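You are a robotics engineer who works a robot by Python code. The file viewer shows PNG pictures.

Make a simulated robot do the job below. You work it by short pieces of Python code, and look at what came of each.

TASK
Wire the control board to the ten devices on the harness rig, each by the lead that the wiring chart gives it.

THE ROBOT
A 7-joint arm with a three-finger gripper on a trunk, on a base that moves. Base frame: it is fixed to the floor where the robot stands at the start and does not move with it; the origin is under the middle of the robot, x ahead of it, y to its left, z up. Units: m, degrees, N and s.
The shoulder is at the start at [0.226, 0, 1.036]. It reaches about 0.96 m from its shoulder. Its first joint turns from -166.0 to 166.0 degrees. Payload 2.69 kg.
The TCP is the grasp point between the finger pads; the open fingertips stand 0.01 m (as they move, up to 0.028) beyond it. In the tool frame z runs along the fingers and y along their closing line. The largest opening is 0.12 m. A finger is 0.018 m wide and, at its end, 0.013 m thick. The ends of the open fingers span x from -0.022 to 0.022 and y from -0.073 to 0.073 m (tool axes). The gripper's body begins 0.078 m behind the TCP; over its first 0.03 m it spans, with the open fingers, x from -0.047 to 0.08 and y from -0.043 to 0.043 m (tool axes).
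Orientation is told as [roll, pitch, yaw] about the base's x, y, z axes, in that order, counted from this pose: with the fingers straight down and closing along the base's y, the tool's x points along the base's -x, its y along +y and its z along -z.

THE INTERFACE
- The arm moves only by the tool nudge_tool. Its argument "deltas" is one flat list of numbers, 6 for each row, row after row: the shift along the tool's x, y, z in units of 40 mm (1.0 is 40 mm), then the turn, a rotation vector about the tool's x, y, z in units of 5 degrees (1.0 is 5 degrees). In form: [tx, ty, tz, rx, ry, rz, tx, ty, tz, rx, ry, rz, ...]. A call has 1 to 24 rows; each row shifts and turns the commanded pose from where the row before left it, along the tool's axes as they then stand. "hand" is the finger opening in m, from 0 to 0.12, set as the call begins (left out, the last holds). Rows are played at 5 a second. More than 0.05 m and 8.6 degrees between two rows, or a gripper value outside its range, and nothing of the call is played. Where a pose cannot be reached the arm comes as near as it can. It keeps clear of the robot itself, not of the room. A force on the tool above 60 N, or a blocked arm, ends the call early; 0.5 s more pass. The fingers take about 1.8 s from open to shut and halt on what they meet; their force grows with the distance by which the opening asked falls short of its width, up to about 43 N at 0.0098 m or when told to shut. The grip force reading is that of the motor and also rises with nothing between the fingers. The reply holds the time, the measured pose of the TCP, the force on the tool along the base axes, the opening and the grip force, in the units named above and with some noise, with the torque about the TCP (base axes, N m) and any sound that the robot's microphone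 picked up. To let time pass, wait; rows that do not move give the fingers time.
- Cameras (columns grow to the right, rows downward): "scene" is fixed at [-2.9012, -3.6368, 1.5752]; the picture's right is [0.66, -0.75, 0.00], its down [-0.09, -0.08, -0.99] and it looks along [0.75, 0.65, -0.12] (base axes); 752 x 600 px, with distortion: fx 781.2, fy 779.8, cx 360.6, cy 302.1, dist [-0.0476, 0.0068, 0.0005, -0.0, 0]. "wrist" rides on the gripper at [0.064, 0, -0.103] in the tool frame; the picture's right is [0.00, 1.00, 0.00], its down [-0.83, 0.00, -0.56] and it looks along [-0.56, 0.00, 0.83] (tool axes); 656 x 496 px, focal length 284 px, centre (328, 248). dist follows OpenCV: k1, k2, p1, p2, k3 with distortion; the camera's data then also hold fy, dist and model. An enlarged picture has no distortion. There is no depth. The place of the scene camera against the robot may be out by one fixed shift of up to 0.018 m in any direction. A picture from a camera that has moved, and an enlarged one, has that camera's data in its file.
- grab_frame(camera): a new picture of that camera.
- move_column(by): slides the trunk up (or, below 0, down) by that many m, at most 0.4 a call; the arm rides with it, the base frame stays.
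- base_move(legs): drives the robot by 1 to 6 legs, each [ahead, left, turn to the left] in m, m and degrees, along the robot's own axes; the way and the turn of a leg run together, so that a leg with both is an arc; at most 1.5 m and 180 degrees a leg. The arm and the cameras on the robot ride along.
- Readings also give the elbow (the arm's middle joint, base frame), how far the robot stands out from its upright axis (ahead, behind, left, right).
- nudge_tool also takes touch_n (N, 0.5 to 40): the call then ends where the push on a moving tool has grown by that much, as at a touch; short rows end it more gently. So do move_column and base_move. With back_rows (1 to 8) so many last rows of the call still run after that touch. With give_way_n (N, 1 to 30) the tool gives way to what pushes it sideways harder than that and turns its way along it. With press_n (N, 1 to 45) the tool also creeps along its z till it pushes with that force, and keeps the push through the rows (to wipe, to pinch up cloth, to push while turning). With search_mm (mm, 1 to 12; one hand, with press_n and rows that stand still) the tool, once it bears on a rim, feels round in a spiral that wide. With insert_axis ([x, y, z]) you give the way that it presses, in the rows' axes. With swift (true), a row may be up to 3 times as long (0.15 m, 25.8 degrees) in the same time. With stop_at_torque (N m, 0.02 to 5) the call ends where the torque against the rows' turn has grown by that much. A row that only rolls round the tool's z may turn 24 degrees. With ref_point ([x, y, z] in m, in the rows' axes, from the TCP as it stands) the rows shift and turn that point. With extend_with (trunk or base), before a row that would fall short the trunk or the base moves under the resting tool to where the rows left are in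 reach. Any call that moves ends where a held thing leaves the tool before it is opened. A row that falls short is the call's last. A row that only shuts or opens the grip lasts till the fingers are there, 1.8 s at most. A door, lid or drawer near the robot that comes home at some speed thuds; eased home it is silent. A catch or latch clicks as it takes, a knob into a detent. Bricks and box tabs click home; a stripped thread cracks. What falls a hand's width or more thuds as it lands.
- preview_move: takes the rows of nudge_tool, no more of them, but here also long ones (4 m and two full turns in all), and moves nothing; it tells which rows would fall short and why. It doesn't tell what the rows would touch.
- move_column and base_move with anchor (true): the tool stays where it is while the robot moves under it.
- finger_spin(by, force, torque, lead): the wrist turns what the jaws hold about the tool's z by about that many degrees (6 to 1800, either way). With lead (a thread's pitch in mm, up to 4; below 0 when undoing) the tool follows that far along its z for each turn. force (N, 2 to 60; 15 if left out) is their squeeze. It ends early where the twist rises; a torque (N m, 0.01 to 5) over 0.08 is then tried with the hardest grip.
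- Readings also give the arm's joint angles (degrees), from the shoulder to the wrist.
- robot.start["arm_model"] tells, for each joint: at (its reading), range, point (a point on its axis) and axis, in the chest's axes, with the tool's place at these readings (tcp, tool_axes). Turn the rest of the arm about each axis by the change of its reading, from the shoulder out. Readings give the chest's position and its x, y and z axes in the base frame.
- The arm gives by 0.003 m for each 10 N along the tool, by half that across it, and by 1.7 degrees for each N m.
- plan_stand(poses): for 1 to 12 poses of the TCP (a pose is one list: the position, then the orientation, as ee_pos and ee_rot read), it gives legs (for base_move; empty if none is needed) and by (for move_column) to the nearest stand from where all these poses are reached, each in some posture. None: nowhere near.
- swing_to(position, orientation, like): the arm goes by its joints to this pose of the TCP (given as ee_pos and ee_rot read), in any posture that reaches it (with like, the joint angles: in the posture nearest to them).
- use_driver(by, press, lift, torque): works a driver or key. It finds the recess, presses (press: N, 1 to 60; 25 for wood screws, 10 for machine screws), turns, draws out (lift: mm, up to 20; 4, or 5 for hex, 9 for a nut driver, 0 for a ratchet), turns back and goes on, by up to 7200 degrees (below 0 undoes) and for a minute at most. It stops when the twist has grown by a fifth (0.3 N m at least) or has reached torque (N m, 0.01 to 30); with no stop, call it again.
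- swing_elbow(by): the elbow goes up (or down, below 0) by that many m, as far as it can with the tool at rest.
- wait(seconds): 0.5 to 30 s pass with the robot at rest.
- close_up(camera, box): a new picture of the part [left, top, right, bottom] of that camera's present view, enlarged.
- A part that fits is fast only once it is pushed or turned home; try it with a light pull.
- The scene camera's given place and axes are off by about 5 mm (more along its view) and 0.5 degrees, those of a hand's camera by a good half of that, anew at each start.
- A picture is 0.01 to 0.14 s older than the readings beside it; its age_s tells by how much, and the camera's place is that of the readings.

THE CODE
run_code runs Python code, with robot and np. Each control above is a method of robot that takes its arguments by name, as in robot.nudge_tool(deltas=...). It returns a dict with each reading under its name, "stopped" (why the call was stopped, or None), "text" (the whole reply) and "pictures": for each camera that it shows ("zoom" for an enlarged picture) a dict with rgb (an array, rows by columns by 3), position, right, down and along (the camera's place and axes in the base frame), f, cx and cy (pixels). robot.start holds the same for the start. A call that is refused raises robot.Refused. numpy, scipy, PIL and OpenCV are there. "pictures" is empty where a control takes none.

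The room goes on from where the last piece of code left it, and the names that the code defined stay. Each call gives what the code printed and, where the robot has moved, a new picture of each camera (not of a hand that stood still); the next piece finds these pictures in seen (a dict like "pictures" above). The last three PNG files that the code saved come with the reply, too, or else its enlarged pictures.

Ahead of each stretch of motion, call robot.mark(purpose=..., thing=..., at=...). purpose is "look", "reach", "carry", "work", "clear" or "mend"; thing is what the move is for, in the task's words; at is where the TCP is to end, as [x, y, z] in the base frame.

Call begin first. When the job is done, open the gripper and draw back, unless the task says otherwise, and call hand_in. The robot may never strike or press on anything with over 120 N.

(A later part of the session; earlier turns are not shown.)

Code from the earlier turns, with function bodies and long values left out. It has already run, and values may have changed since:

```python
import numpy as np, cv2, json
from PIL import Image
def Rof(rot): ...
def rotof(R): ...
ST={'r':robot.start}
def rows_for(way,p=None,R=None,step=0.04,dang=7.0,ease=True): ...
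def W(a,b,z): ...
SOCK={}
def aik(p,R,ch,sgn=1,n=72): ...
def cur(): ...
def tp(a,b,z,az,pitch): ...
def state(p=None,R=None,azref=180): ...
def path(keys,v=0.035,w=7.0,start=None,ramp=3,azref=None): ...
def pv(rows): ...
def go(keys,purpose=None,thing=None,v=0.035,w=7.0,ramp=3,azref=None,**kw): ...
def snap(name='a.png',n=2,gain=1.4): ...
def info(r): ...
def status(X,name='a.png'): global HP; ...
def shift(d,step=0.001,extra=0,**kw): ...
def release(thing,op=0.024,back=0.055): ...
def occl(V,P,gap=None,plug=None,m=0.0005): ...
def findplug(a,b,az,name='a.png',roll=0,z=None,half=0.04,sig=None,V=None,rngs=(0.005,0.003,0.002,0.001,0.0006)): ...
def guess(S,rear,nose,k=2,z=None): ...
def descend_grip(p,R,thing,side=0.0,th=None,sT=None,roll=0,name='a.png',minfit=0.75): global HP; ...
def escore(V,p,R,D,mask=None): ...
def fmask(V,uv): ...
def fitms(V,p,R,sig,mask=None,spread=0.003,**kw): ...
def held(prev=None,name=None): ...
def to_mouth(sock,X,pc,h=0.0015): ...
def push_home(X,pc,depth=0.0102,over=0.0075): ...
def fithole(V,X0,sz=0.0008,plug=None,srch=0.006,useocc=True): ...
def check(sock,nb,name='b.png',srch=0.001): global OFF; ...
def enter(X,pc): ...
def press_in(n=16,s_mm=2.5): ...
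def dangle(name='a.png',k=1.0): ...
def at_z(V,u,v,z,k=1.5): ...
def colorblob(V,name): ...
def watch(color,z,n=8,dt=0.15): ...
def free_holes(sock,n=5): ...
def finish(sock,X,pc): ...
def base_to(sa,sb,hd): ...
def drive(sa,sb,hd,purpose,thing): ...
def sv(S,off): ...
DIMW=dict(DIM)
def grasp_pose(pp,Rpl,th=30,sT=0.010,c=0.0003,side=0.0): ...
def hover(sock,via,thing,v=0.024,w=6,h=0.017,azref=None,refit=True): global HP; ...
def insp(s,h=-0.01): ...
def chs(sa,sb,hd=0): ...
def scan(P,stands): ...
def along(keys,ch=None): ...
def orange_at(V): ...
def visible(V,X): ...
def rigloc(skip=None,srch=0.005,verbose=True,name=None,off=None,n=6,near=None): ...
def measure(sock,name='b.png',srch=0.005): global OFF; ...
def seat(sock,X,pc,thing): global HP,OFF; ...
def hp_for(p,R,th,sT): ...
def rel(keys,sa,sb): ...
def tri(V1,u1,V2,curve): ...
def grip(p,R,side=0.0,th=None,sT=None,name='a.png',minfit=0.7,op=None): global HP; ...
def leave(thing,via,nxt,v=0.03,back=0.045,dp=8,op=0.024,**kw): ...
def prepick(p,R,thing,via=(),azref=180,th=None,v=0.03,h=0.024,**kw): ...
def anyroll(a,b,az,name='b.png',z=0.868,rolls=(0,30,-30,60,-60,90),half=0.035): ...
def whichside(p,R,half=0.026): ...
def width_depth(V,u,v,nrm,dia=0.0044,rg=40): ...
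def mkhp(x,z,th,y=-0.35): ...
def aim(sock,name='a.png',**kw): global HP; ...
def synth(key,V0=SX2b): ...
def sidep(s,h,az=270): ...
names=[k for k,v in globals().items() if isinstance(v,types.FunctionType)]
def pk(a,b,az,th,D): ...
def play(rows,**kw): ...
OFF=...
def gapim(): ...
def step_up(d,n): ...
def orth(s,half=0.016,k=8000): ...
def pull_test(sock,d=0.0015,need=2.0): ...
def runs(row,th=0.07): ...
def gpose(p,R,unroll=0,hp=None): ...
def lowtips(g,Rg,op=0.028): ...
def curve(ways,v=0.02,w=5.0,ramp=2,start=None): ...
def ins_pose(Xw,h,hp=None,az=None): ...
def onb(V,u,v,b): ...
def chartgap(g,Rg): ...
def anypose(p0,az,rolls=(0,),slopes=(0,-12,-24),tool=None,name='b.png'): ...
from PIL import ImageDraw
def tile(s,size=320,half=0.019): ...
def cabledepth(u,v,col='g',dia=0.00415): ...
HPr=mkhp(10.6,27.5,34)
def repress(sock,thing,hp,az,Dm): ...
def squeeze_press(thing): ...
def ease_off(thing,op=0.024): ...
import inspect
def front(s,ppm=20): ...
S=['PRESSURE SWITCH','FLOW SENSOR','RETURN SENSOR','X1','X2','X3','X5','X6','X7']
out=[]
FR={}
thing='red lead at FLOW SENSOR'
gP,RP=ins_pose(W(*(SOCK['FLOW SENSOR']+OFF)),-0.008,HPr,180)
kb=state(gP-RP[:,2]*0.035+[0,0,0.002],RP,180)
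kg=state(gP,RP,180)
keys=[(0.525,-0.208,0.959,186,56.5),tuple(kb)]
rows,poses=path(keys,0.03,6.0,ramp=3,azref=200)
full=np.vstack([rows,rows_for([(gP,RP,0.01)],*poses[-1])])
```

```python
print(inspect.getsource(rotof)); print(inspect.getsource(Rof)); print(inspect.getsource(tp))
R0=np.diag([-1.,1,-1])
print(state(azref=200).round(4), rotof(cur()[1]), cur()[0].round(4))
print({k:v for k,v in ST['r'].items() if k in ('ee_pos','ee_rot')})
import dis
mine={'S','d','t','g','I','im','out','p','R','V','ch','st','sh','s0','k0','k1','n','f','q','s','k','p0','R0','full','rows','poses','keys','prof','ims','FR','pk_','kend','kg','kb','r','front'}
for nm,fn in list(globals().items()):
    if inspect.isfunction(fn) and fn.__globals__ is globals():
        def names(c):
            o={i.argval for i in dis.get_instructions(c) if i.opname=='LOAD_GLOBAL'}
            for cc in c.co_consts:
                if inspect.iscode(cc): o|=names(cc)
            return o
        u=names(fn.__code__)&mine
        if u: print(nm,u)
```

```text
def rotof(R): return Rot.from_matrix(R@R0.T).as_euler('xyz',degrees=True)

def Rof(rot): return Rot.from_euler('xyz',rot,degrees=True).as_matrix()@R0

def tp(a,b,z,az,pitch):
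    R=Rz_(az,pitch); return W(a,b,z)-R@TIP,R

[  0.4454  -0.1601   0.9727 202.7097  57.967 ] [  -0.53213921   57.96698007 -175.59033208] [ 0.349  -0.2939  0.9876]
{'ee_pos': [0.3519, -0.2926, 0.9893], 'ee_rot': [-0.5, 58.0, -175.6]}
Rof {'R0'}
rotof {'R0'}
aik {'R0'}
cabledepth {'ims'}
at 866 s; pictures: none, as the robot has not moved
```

```python
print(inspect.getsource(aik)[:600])
gP,RP=ins_pose(W(*(SOCK['FLOW SENSOR']+OFF)),-0.008,HPr,180)
kb=state(gP-RP[:,2]*0.035+[0,0,0.002],RP,180)
keys=[(0.525,-0.208,0.959,186,56.5),tuple(kb)]
rows,poses=path(keys,0.03,6.0,ramp=3,azref=200); print(len(rows),kb)
if len(rows)<=10:
    r=go(keys,'mend',thing,v=0.03,w=6.0,azref=200,hand=0.027)
    V=snap('a.png',2)
```

```text
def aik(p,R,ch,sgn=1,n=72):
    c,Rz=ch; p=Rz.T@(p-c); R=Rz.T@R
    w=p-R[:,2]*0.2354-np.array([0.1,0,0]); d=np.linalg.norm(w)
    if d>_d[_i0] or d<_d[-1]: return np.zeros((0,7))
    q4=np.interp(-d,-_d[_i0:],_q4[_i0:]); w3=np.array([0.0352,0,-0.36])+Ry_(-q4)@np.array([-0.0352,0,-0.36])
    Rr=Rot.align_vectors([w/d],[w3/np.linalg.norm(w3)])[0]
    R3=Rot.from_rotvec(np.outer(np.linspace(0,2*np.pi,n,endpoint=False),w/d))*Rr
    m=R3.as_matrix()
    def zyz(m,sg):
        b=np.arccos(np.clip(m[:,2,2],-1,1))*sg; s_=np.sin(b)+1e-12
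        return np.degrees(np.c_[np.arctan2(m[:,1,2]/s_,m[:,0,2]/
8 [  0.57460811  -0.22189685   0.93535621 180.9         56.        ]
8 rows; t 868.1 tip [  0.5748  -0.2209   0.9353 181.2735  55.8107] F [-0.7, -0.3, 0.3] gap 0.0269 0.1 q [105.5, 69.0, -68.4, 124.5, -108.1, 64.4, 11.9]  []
at 868 s; pictures: scene, wrist, a.png
```

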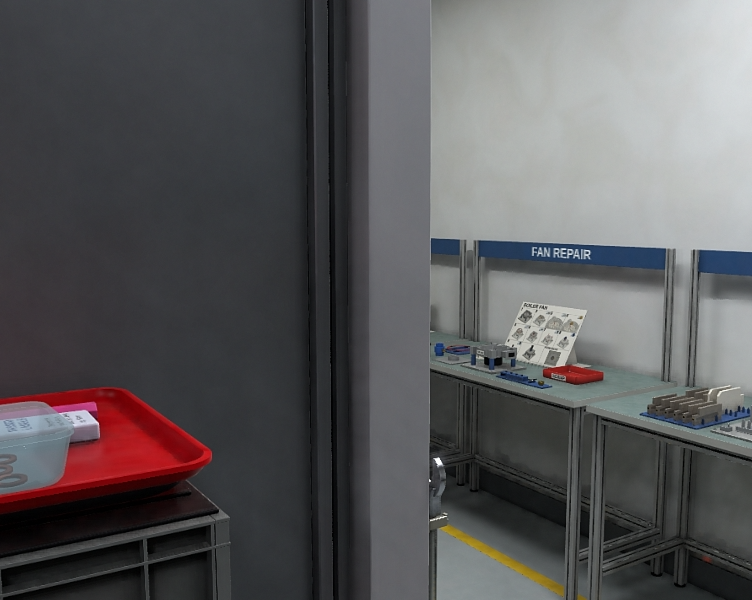

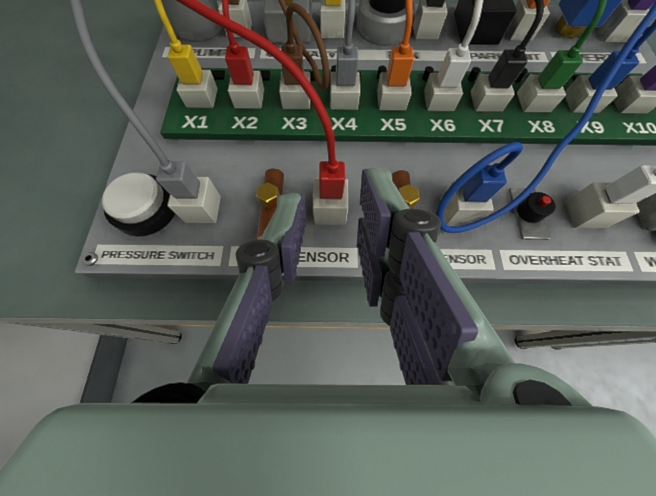

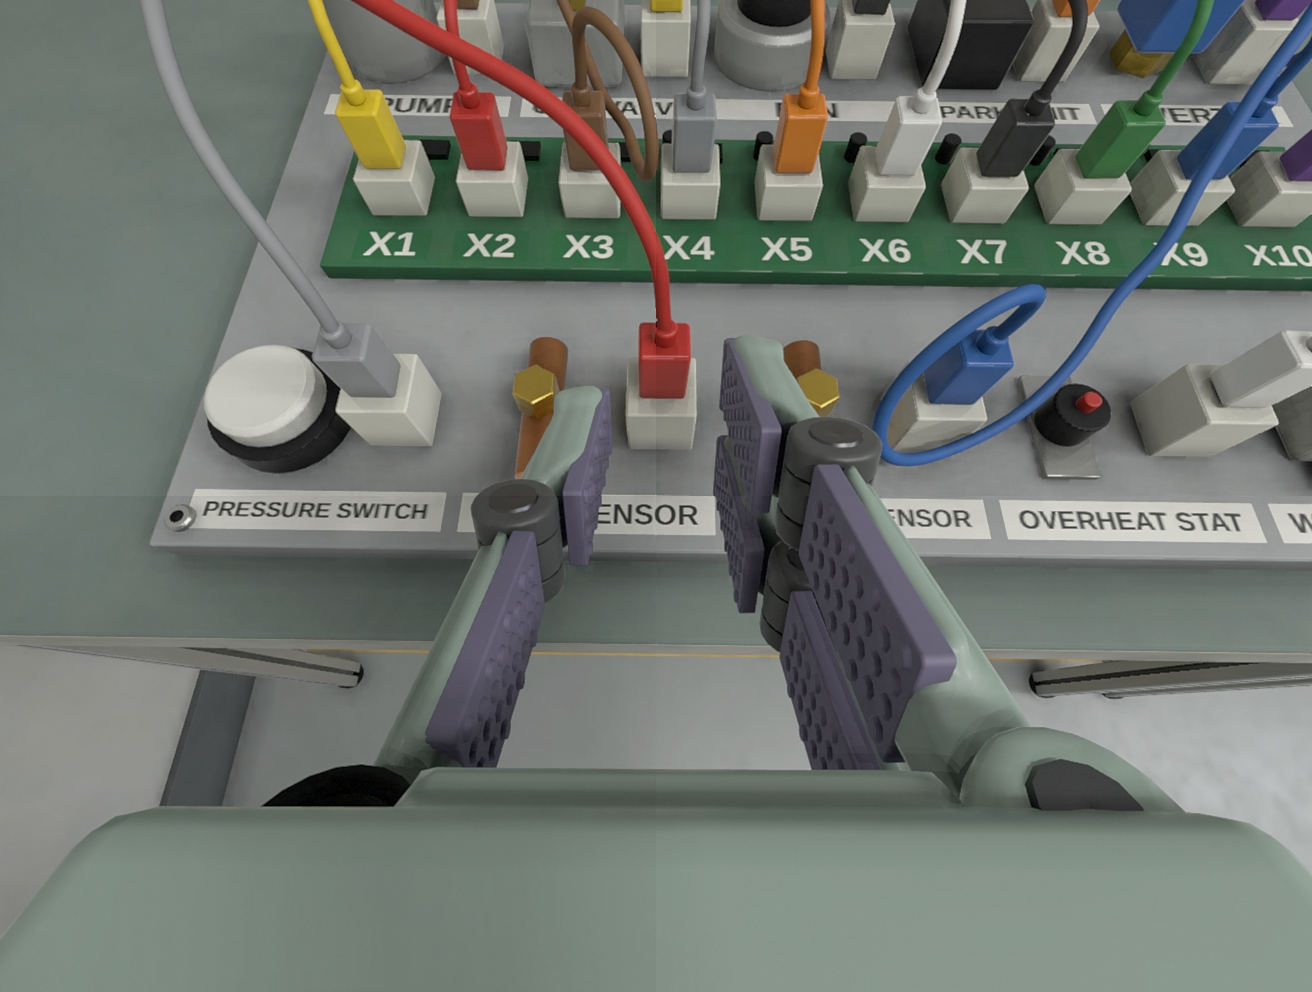

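```python
r=repress('FLOW SENSOR',thing,HPr,180,DIMW)
```

```text
rear [ 1.3  0.6 26.1] [-0.003  0.023 -1.   ] 1.0 1.0
({'time_s': 870.2, 'wrist_force': [-0.2, -1.3, 0.4], 'moment': [-0.01, 0.02, -0.01], 'finger_gap': 0.0269, 'grip_force': 0.0}, [])
{'pos': [11.4, 0.5, 27.0], 'theta': np.float64(33.7), 'yaw': np.float64(-1.2), 'roll': np.float64(1.5)} 1.0
({'time_s': 871.2, 'wrist_force': [1.0, 0.1, 0.3], 'mean force': [0.25, 0.12, -0.32], 'moment': [-0.01, -0.01, 0.0], 'finger_gap': 0.016, 'grip_force': 41.8}, [])
({'time_s': 872.8, 'wrist_force': [0.4, 2.1, 15.1], 'mean force': [1.31, 0.68, 11.98], 'moment': [-0.09, -0.4, 0.03], 'finger_gap': 0.016, 'grip_force': 42.6}, []) moved [-0.7  1.2 -2.4]
at 873 s; pictures: scene, wrist, b.png, c.png
```

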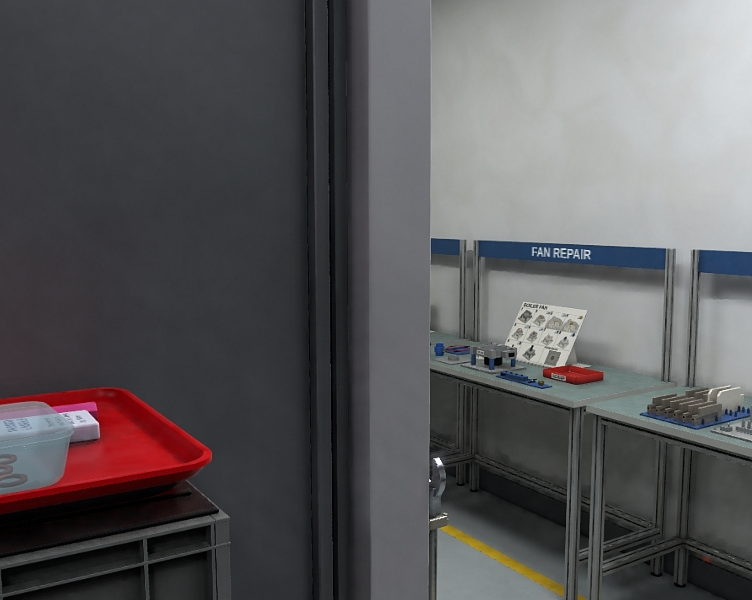

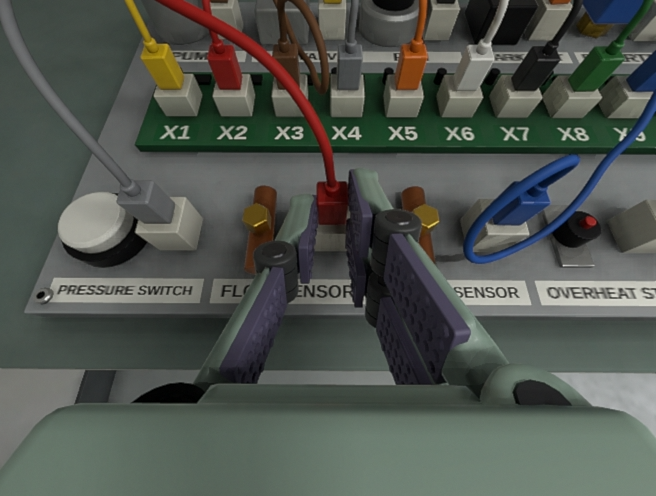

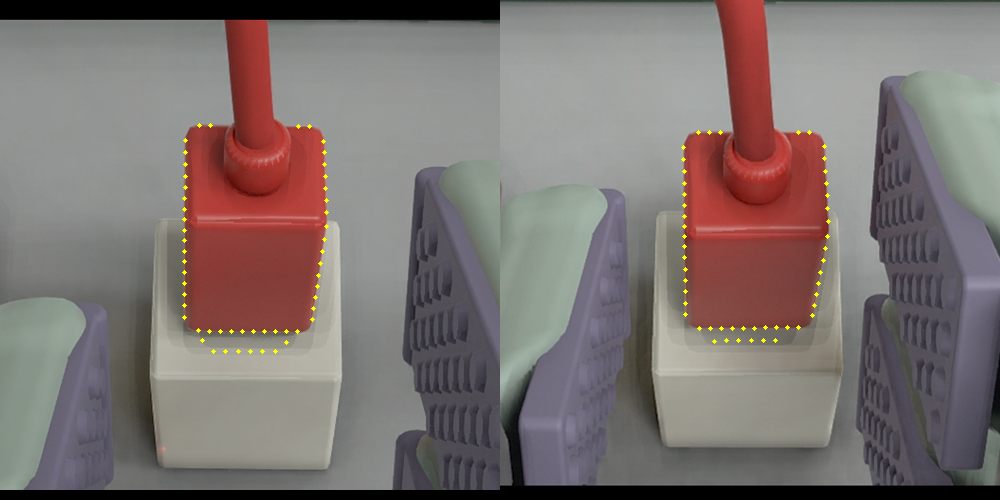

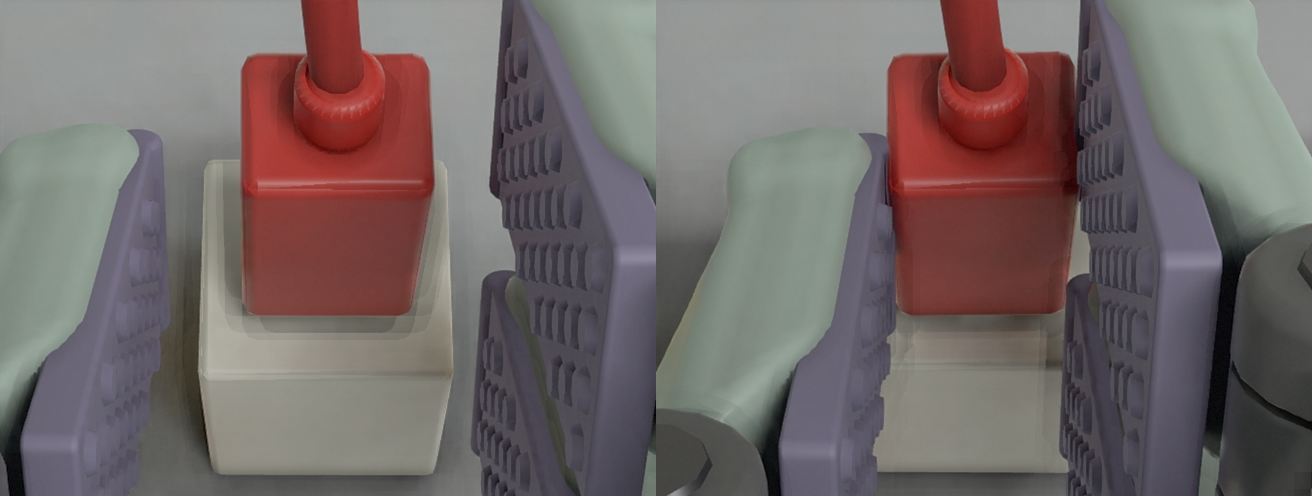

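```python
ease_off(thing,op=0.026)
p,R=cur()
k1=state(p-R[:,2]*0.045,R,180)
for kend in [(0.47,-0.27,1.0,192,72),(0.47,-0.26,1.0,196,68),(0.46,-0.25,0.99,200,62)]:
    keys=[tuple(k1),(0.515,-0.238,0.968,185,61),kend]
    rows,poses=path(keys,0.03,6.0,ramp=3,azref=180); tx=pv(rows); print(kend,len(rows),tx)
    if tx.startswith('every'): break
along([tuple(np.round(k,3)) for k in keys])
print([state(*q,180).round(3).tolist() for q in poses])
if tx.startswith('every') and len(rows)<=11:
    robot.mark(purpose='clear',thing=thing,at=poses[-1][0].round(4).tolist())
    r=play(rows[:3]); print(info(r),r['stopped'])
    if not r['stopped']:
        r=play(rows[3:],hand=0.10); print(info(r),r['stopped'],state(azref=200).round(3))
    V=snap('a.png',2)
```

```text
eased [1.1, -0.4, 4.2]
({'time_s': 874.6, 'wrist_force': [-0.1, -0.1, 0.4], 'mean force': [-0.01, -0.13, -0.05], 'moment': [0.01, -0.04, 0.0], 'finger_gap': 0.0262, 'grip_force': 0.7}, [])
(0.47, -0.27, 1.0, 192, 72) 8 every row is in reach
(np.float64(0.566), np.float64(-0.221), np.float64(0.938), np.float64(180.747), np.float64(56.54)) 21 [113, 89, -81, 126, -100, 43, 18]
(np.float64(0.515), np.float64(-0.238), np.float64(0.968), np.float64(185.0), np.float64(61.0)) 21 [124, 90, -79, 126, -81, 37, -3]
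(np.float64(0.47), np.float64(-0.27), np.float64(1.0), np.float64(192.0), np.float64(72.0)) 27 [131, 83, -78, 120, -53, 40, -38]
[[0.596, -0.221, 0.919, 180.747, 56.54], [0.579, -0.221, 0.93, 180.747, 56.54], [0.554, -0.222, 0.945, 181.097, 56.875], [0.53, -0.231, 0.959, 183.287, 59.086], [0.507, -0.242, 0.973, 185.965, 62.255], [0.486, -0.256, 0.988, 189.003, 66.934], [0.475, -0.265, 0.996, 191.01, 70.306], [0.47, -0.27, 1.0, 192.0, 72.0]]
({'time_s': 875.7, 'wrist_force': [0.1, -0.5, -0.7], 'moment': [0.03, -0.02, 0.01], 'finger_gap': 0.0262, 'grip_force': 0.1}, []) None
({'time_s': 877.1, 'wrist_force': [0.5, -0.5, 0.1], 'moment': [0.01, -0.01, 0.0], 'finger_gap': 0.0994, 'grip_force': 0.1}, []) None [  0.469  -0.271   0.999 191.106  71.577]
at 877 s; pictures: scene, wrist, a.png
```

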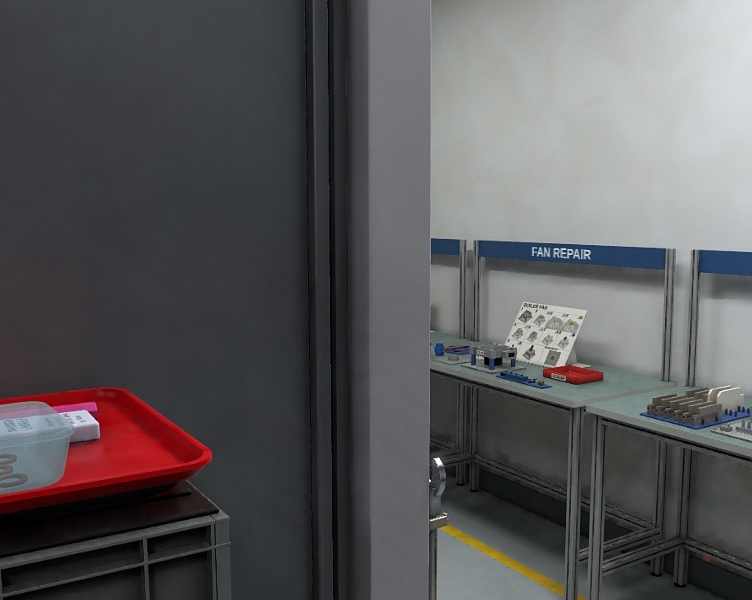

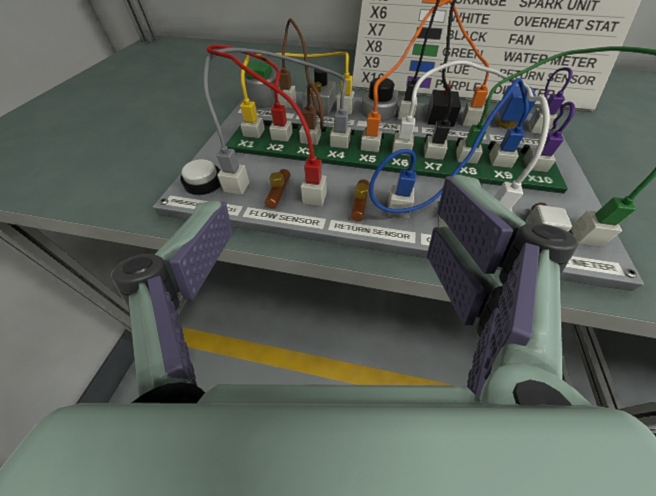

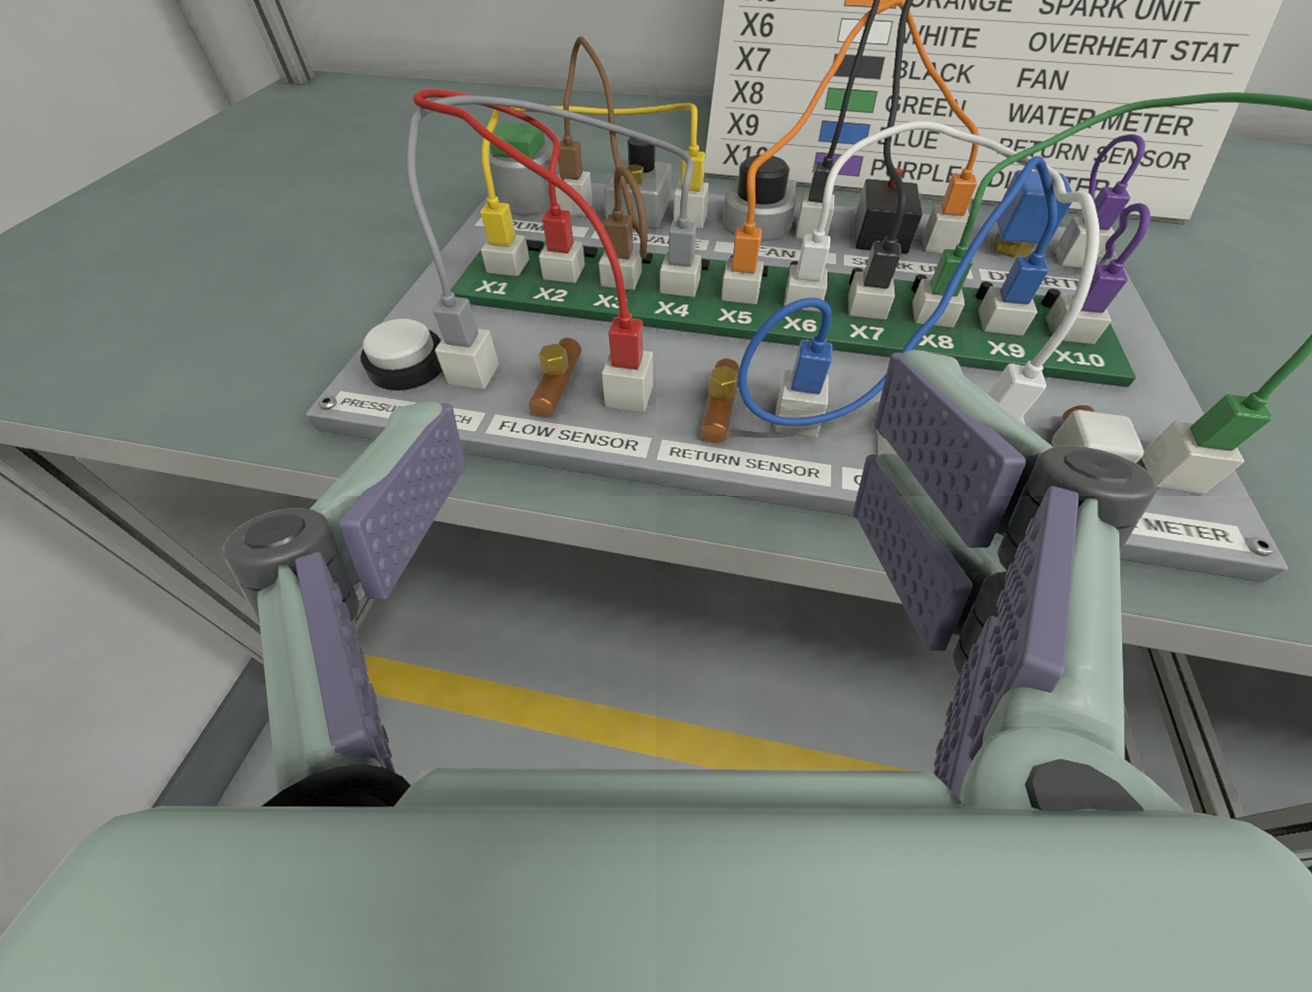

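```python
S=['PRESSURE SWITCH','FLOW SENSOR','RETURN SENSOR','OVERHEAT STAT','WATER METER']+['X%d'%i for i in range(1,11)]+['PUMP','GAS VALVE','FAN','SPARK UNIT','DIVERTER']
ims=[tile(s,360,0.019) for s in S]
Image.fromarray(np.vstack([np.hstack(ims[i:i+5]) for i in (0,5,10,15)])).save('a.png')
out=[]
for s in S:
    im,prof,t=front(s,14)
    I=Image.fromarray(np.clip(im*1.3,0,255).astype(np.uint8)); d=ImageDraw.Draw(I); d.text((4,4),'%s tan %.2f'%(s,t),fill=(255,0,255))
    for k in range(0,im.shape[0],14): d.line([(220,k),(226 if k%70 else 236,k)],fill=(255,0,255))
    out.append(np.array(I))
    g=np.linalg.norm(np.gradient(cv2.GaussianBlur(prof,(1,5),0),axis=0),axis=1)
    print(s,round(t,3),[(round(i/14,1),round(float(g[i]))) for i in range(2,len(g)-2) if g[i]==g[max(0,i-4):i+5].max() and g[i]>3.0])
Image.fromarray(np.vstack([np.hstack(out[i:i+4]) for i in range(0,20,4)])).save('b.png')
```

```text
PRESSURE SWITCH 0.886 [(2.9, 10), (3.6, 15), (7.2, 5), (8.5, 8)]
FLOW SENSOR 0.885 [(3.2, 15), (3.8, 12), (7.6, 5), (9.0, 10)]
RETURN SENSOR 0.885 [(3.4, 16), (4.2, 23), (8.1, 5), (8.9, 6), (9.4, 13), (17.1, 3)]
OVERHEAT STAT 0.885 []
WATER METER 0.885 [(4.6, 18), (5.4, 22), (9.1, 7), (10.5, 15)]
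X1 0.606 [(3.3, 7), (3.7, 7), (4.4, 16), (7.1, 6), (8.2, 10)]
X2 0.606 [(3.8, 13), (4.6, 24), (7.2, 7), (8.3, 11)]
X3 0.606 [(3.3, 4)]
X4 0.606 [(3.4, 8), (3.8, 9), (4.6, 24), (7.4, 7), (8.5, 12)]
X5 0.606 [(3.1, 8), (3.9, 9), (4.6, 26), (7.5, 7), (8.6, 12)]
X6 0.606 [(3.6, 14), (4.3, 10), (4.9, 23), (7.6, 6), (8.7, 13), (16.6, 5)]
X7 0.606 [(4.1, 16), (5.1, 24), (7.8, 8), (8.9, 14)]
X8 0.606 [(4.5, 7), (5.0, 5), (5.4, 4), (9.0, 7)]
X9 0.606 [(4.4, 11), (5.2, 21), (8.0, 8), (9.1, 15)]
X10 0.606 [(4.6, 14), (5.5, 25), (8.1, 7), (9.2, 15)]
PUMP 0.46 [(4.0, 10), (4.9, 15), (7.9, 5)]
GAS VALVE 0.46 [(3.9, 3), (4.4, 3), (5.3, 4), (8.1, 4)]
FAN 0.46 [(4.4, 12), (5.2, 17), (7.3, 7), (8.3, 11)]
SPARK UNIT 0.46 [(4.0, 7), (4.5, 9), (5.4, 19), (7.5, 7), (8.5, 12)]
DIVERTER 0.46 []
at 877 s; pictures: a.png, b.png
```

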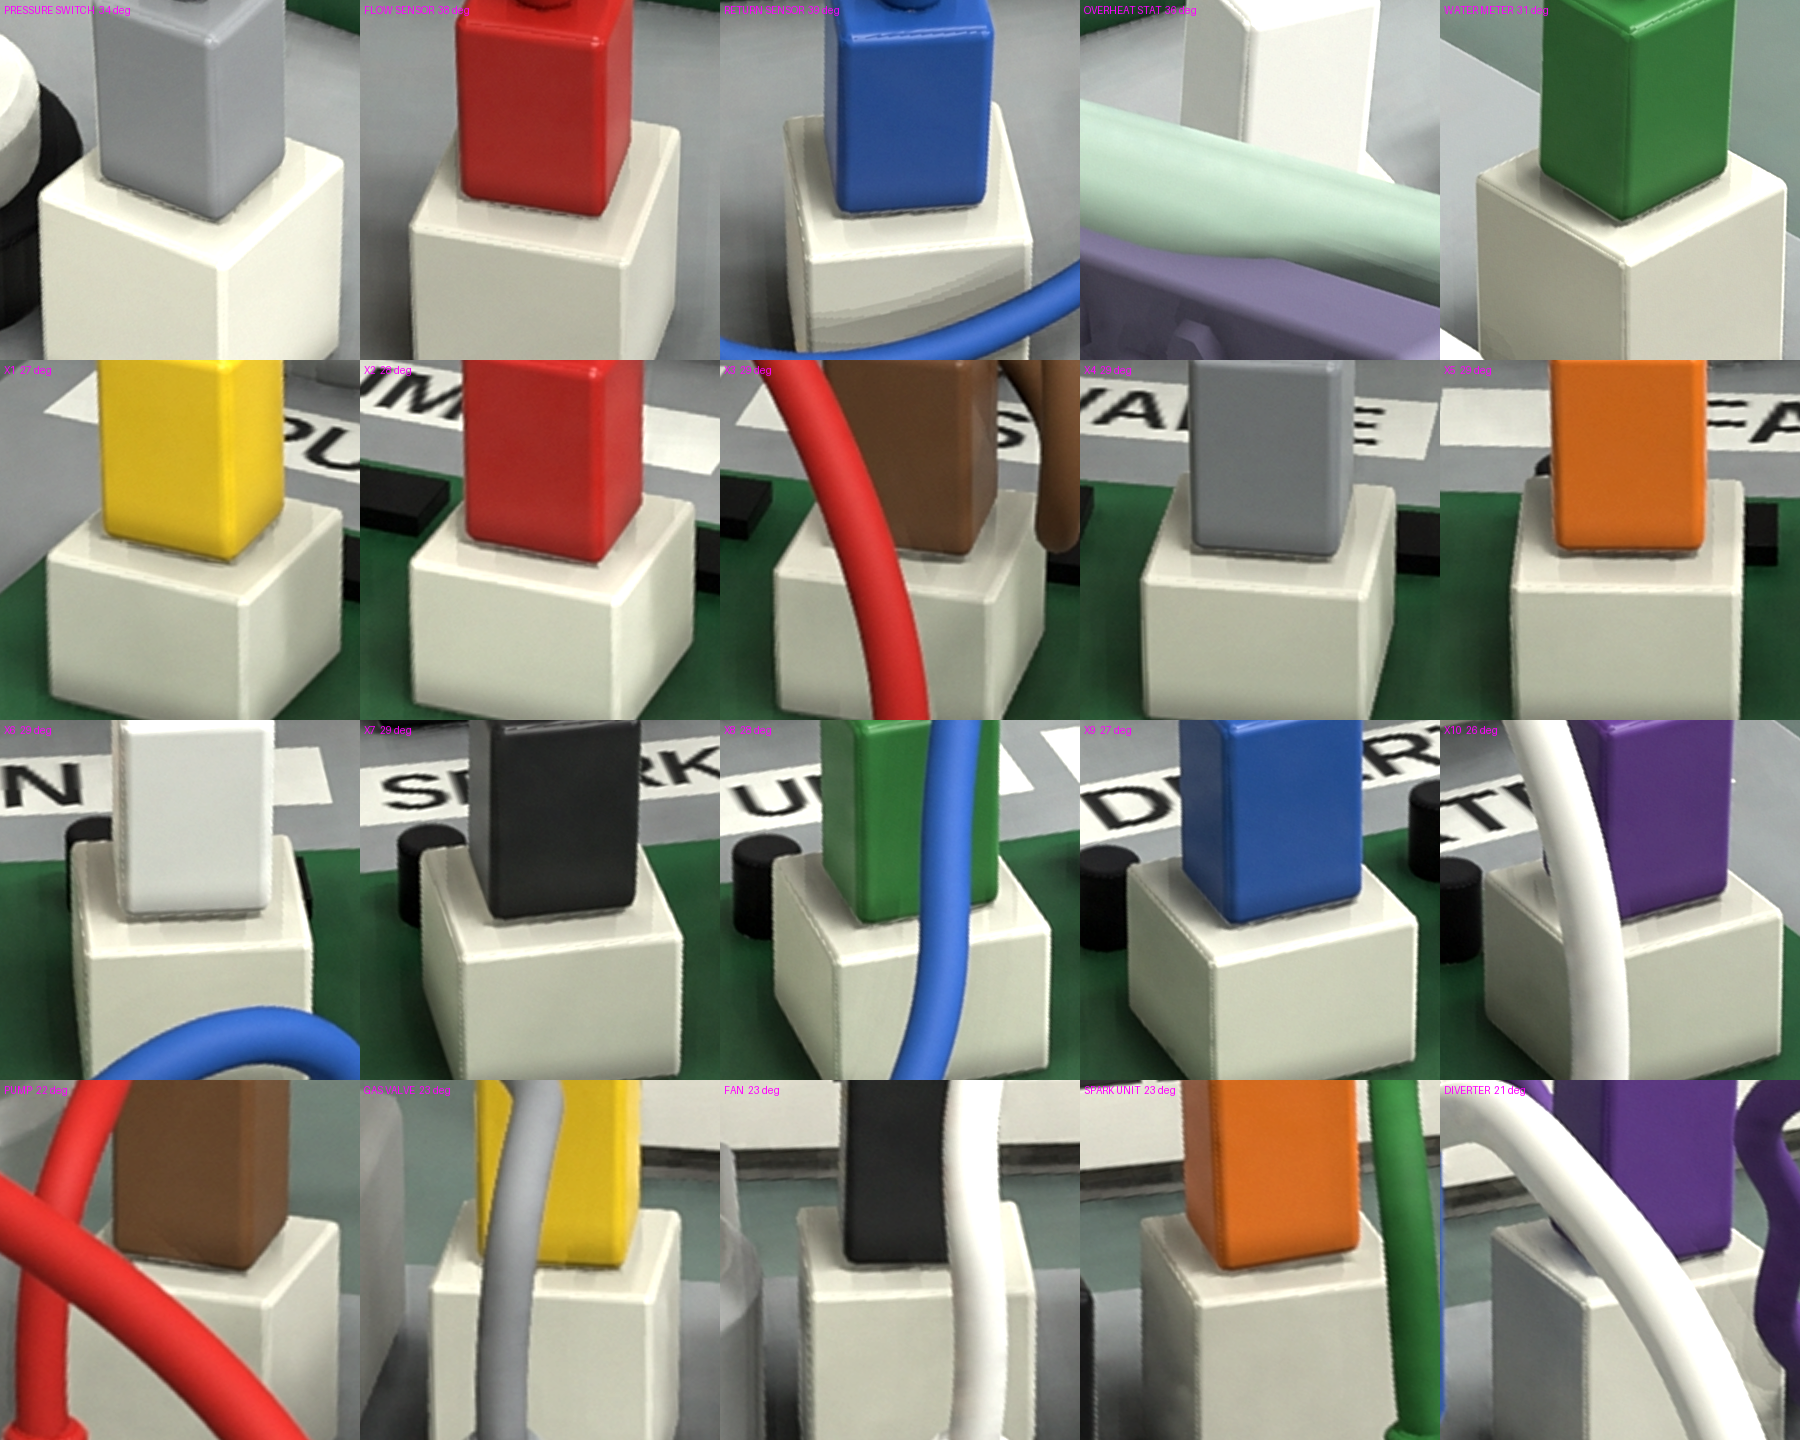

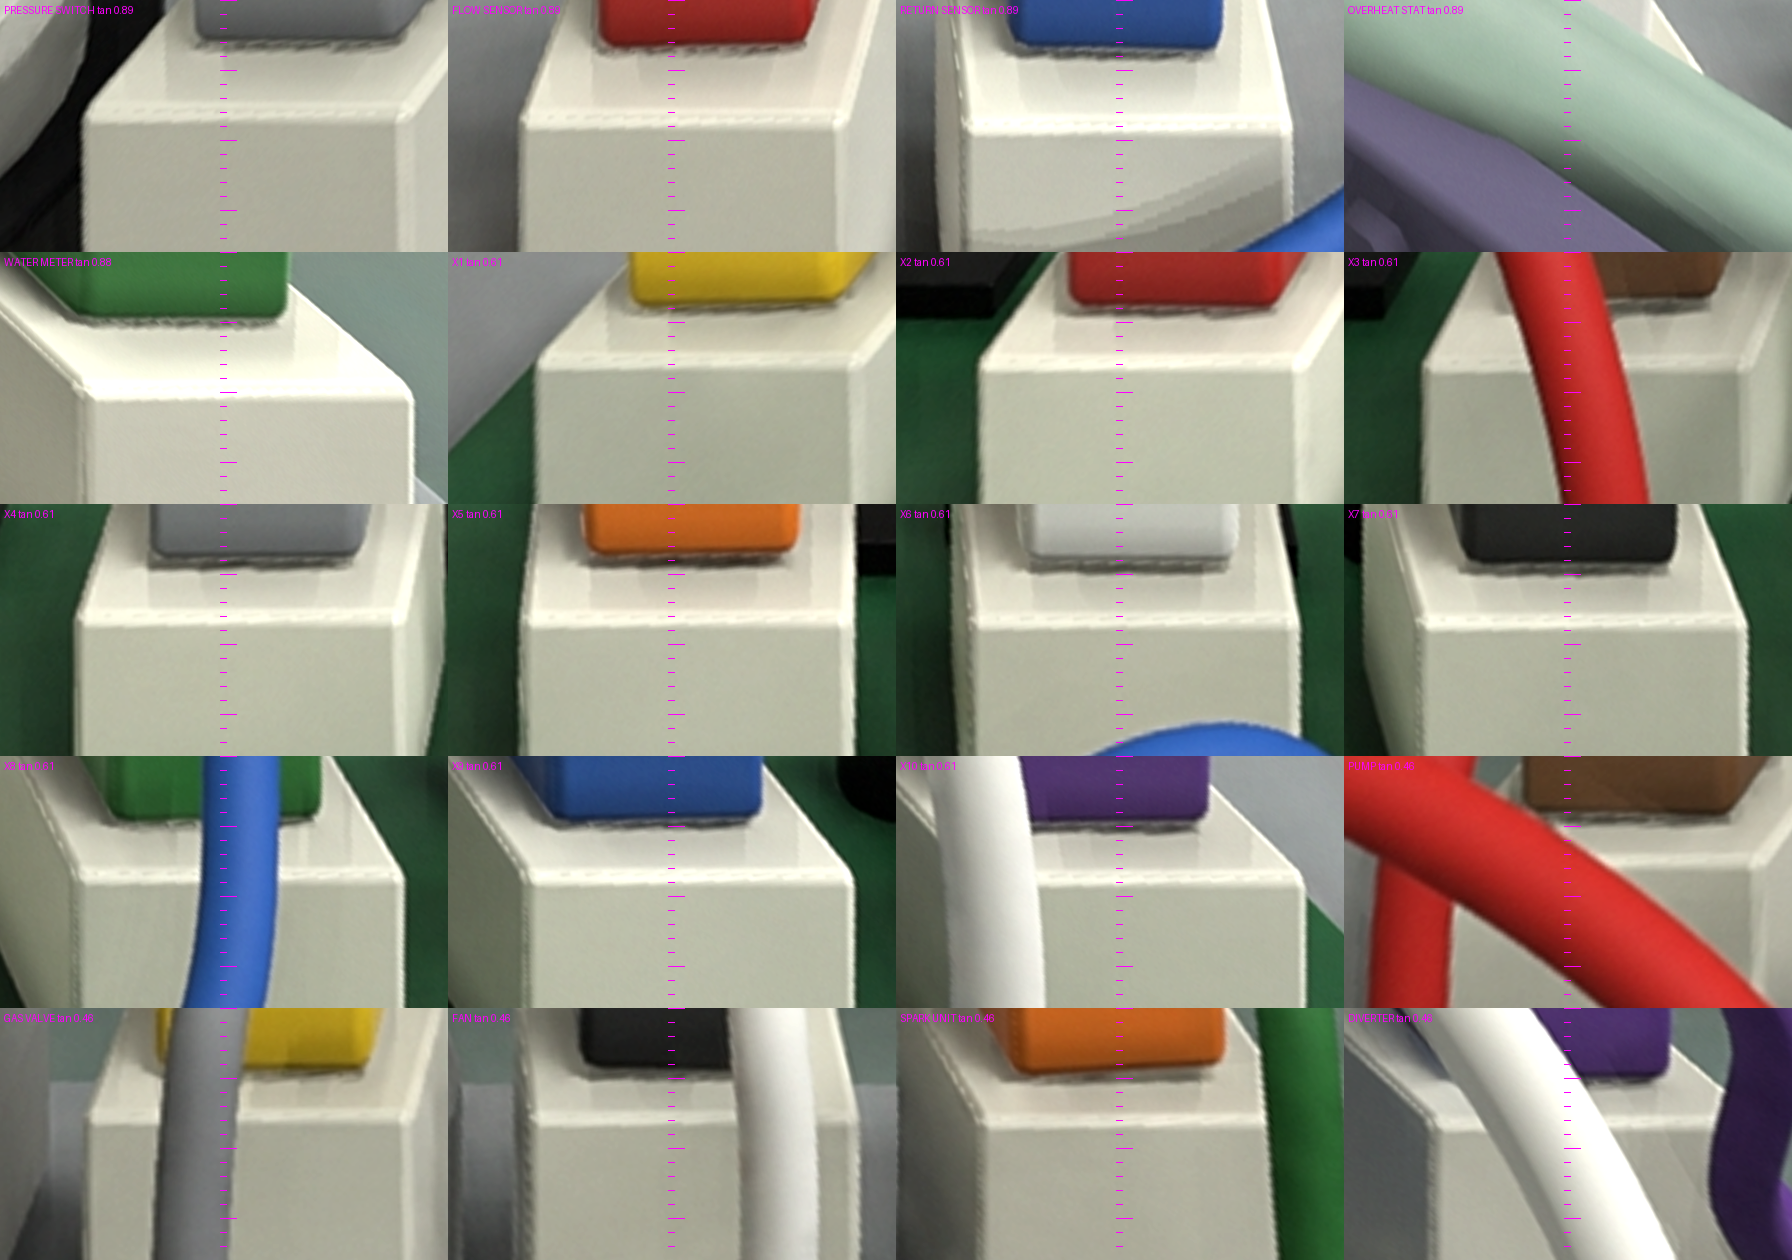

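Request:
hand_in()

```text
Handed in.
```

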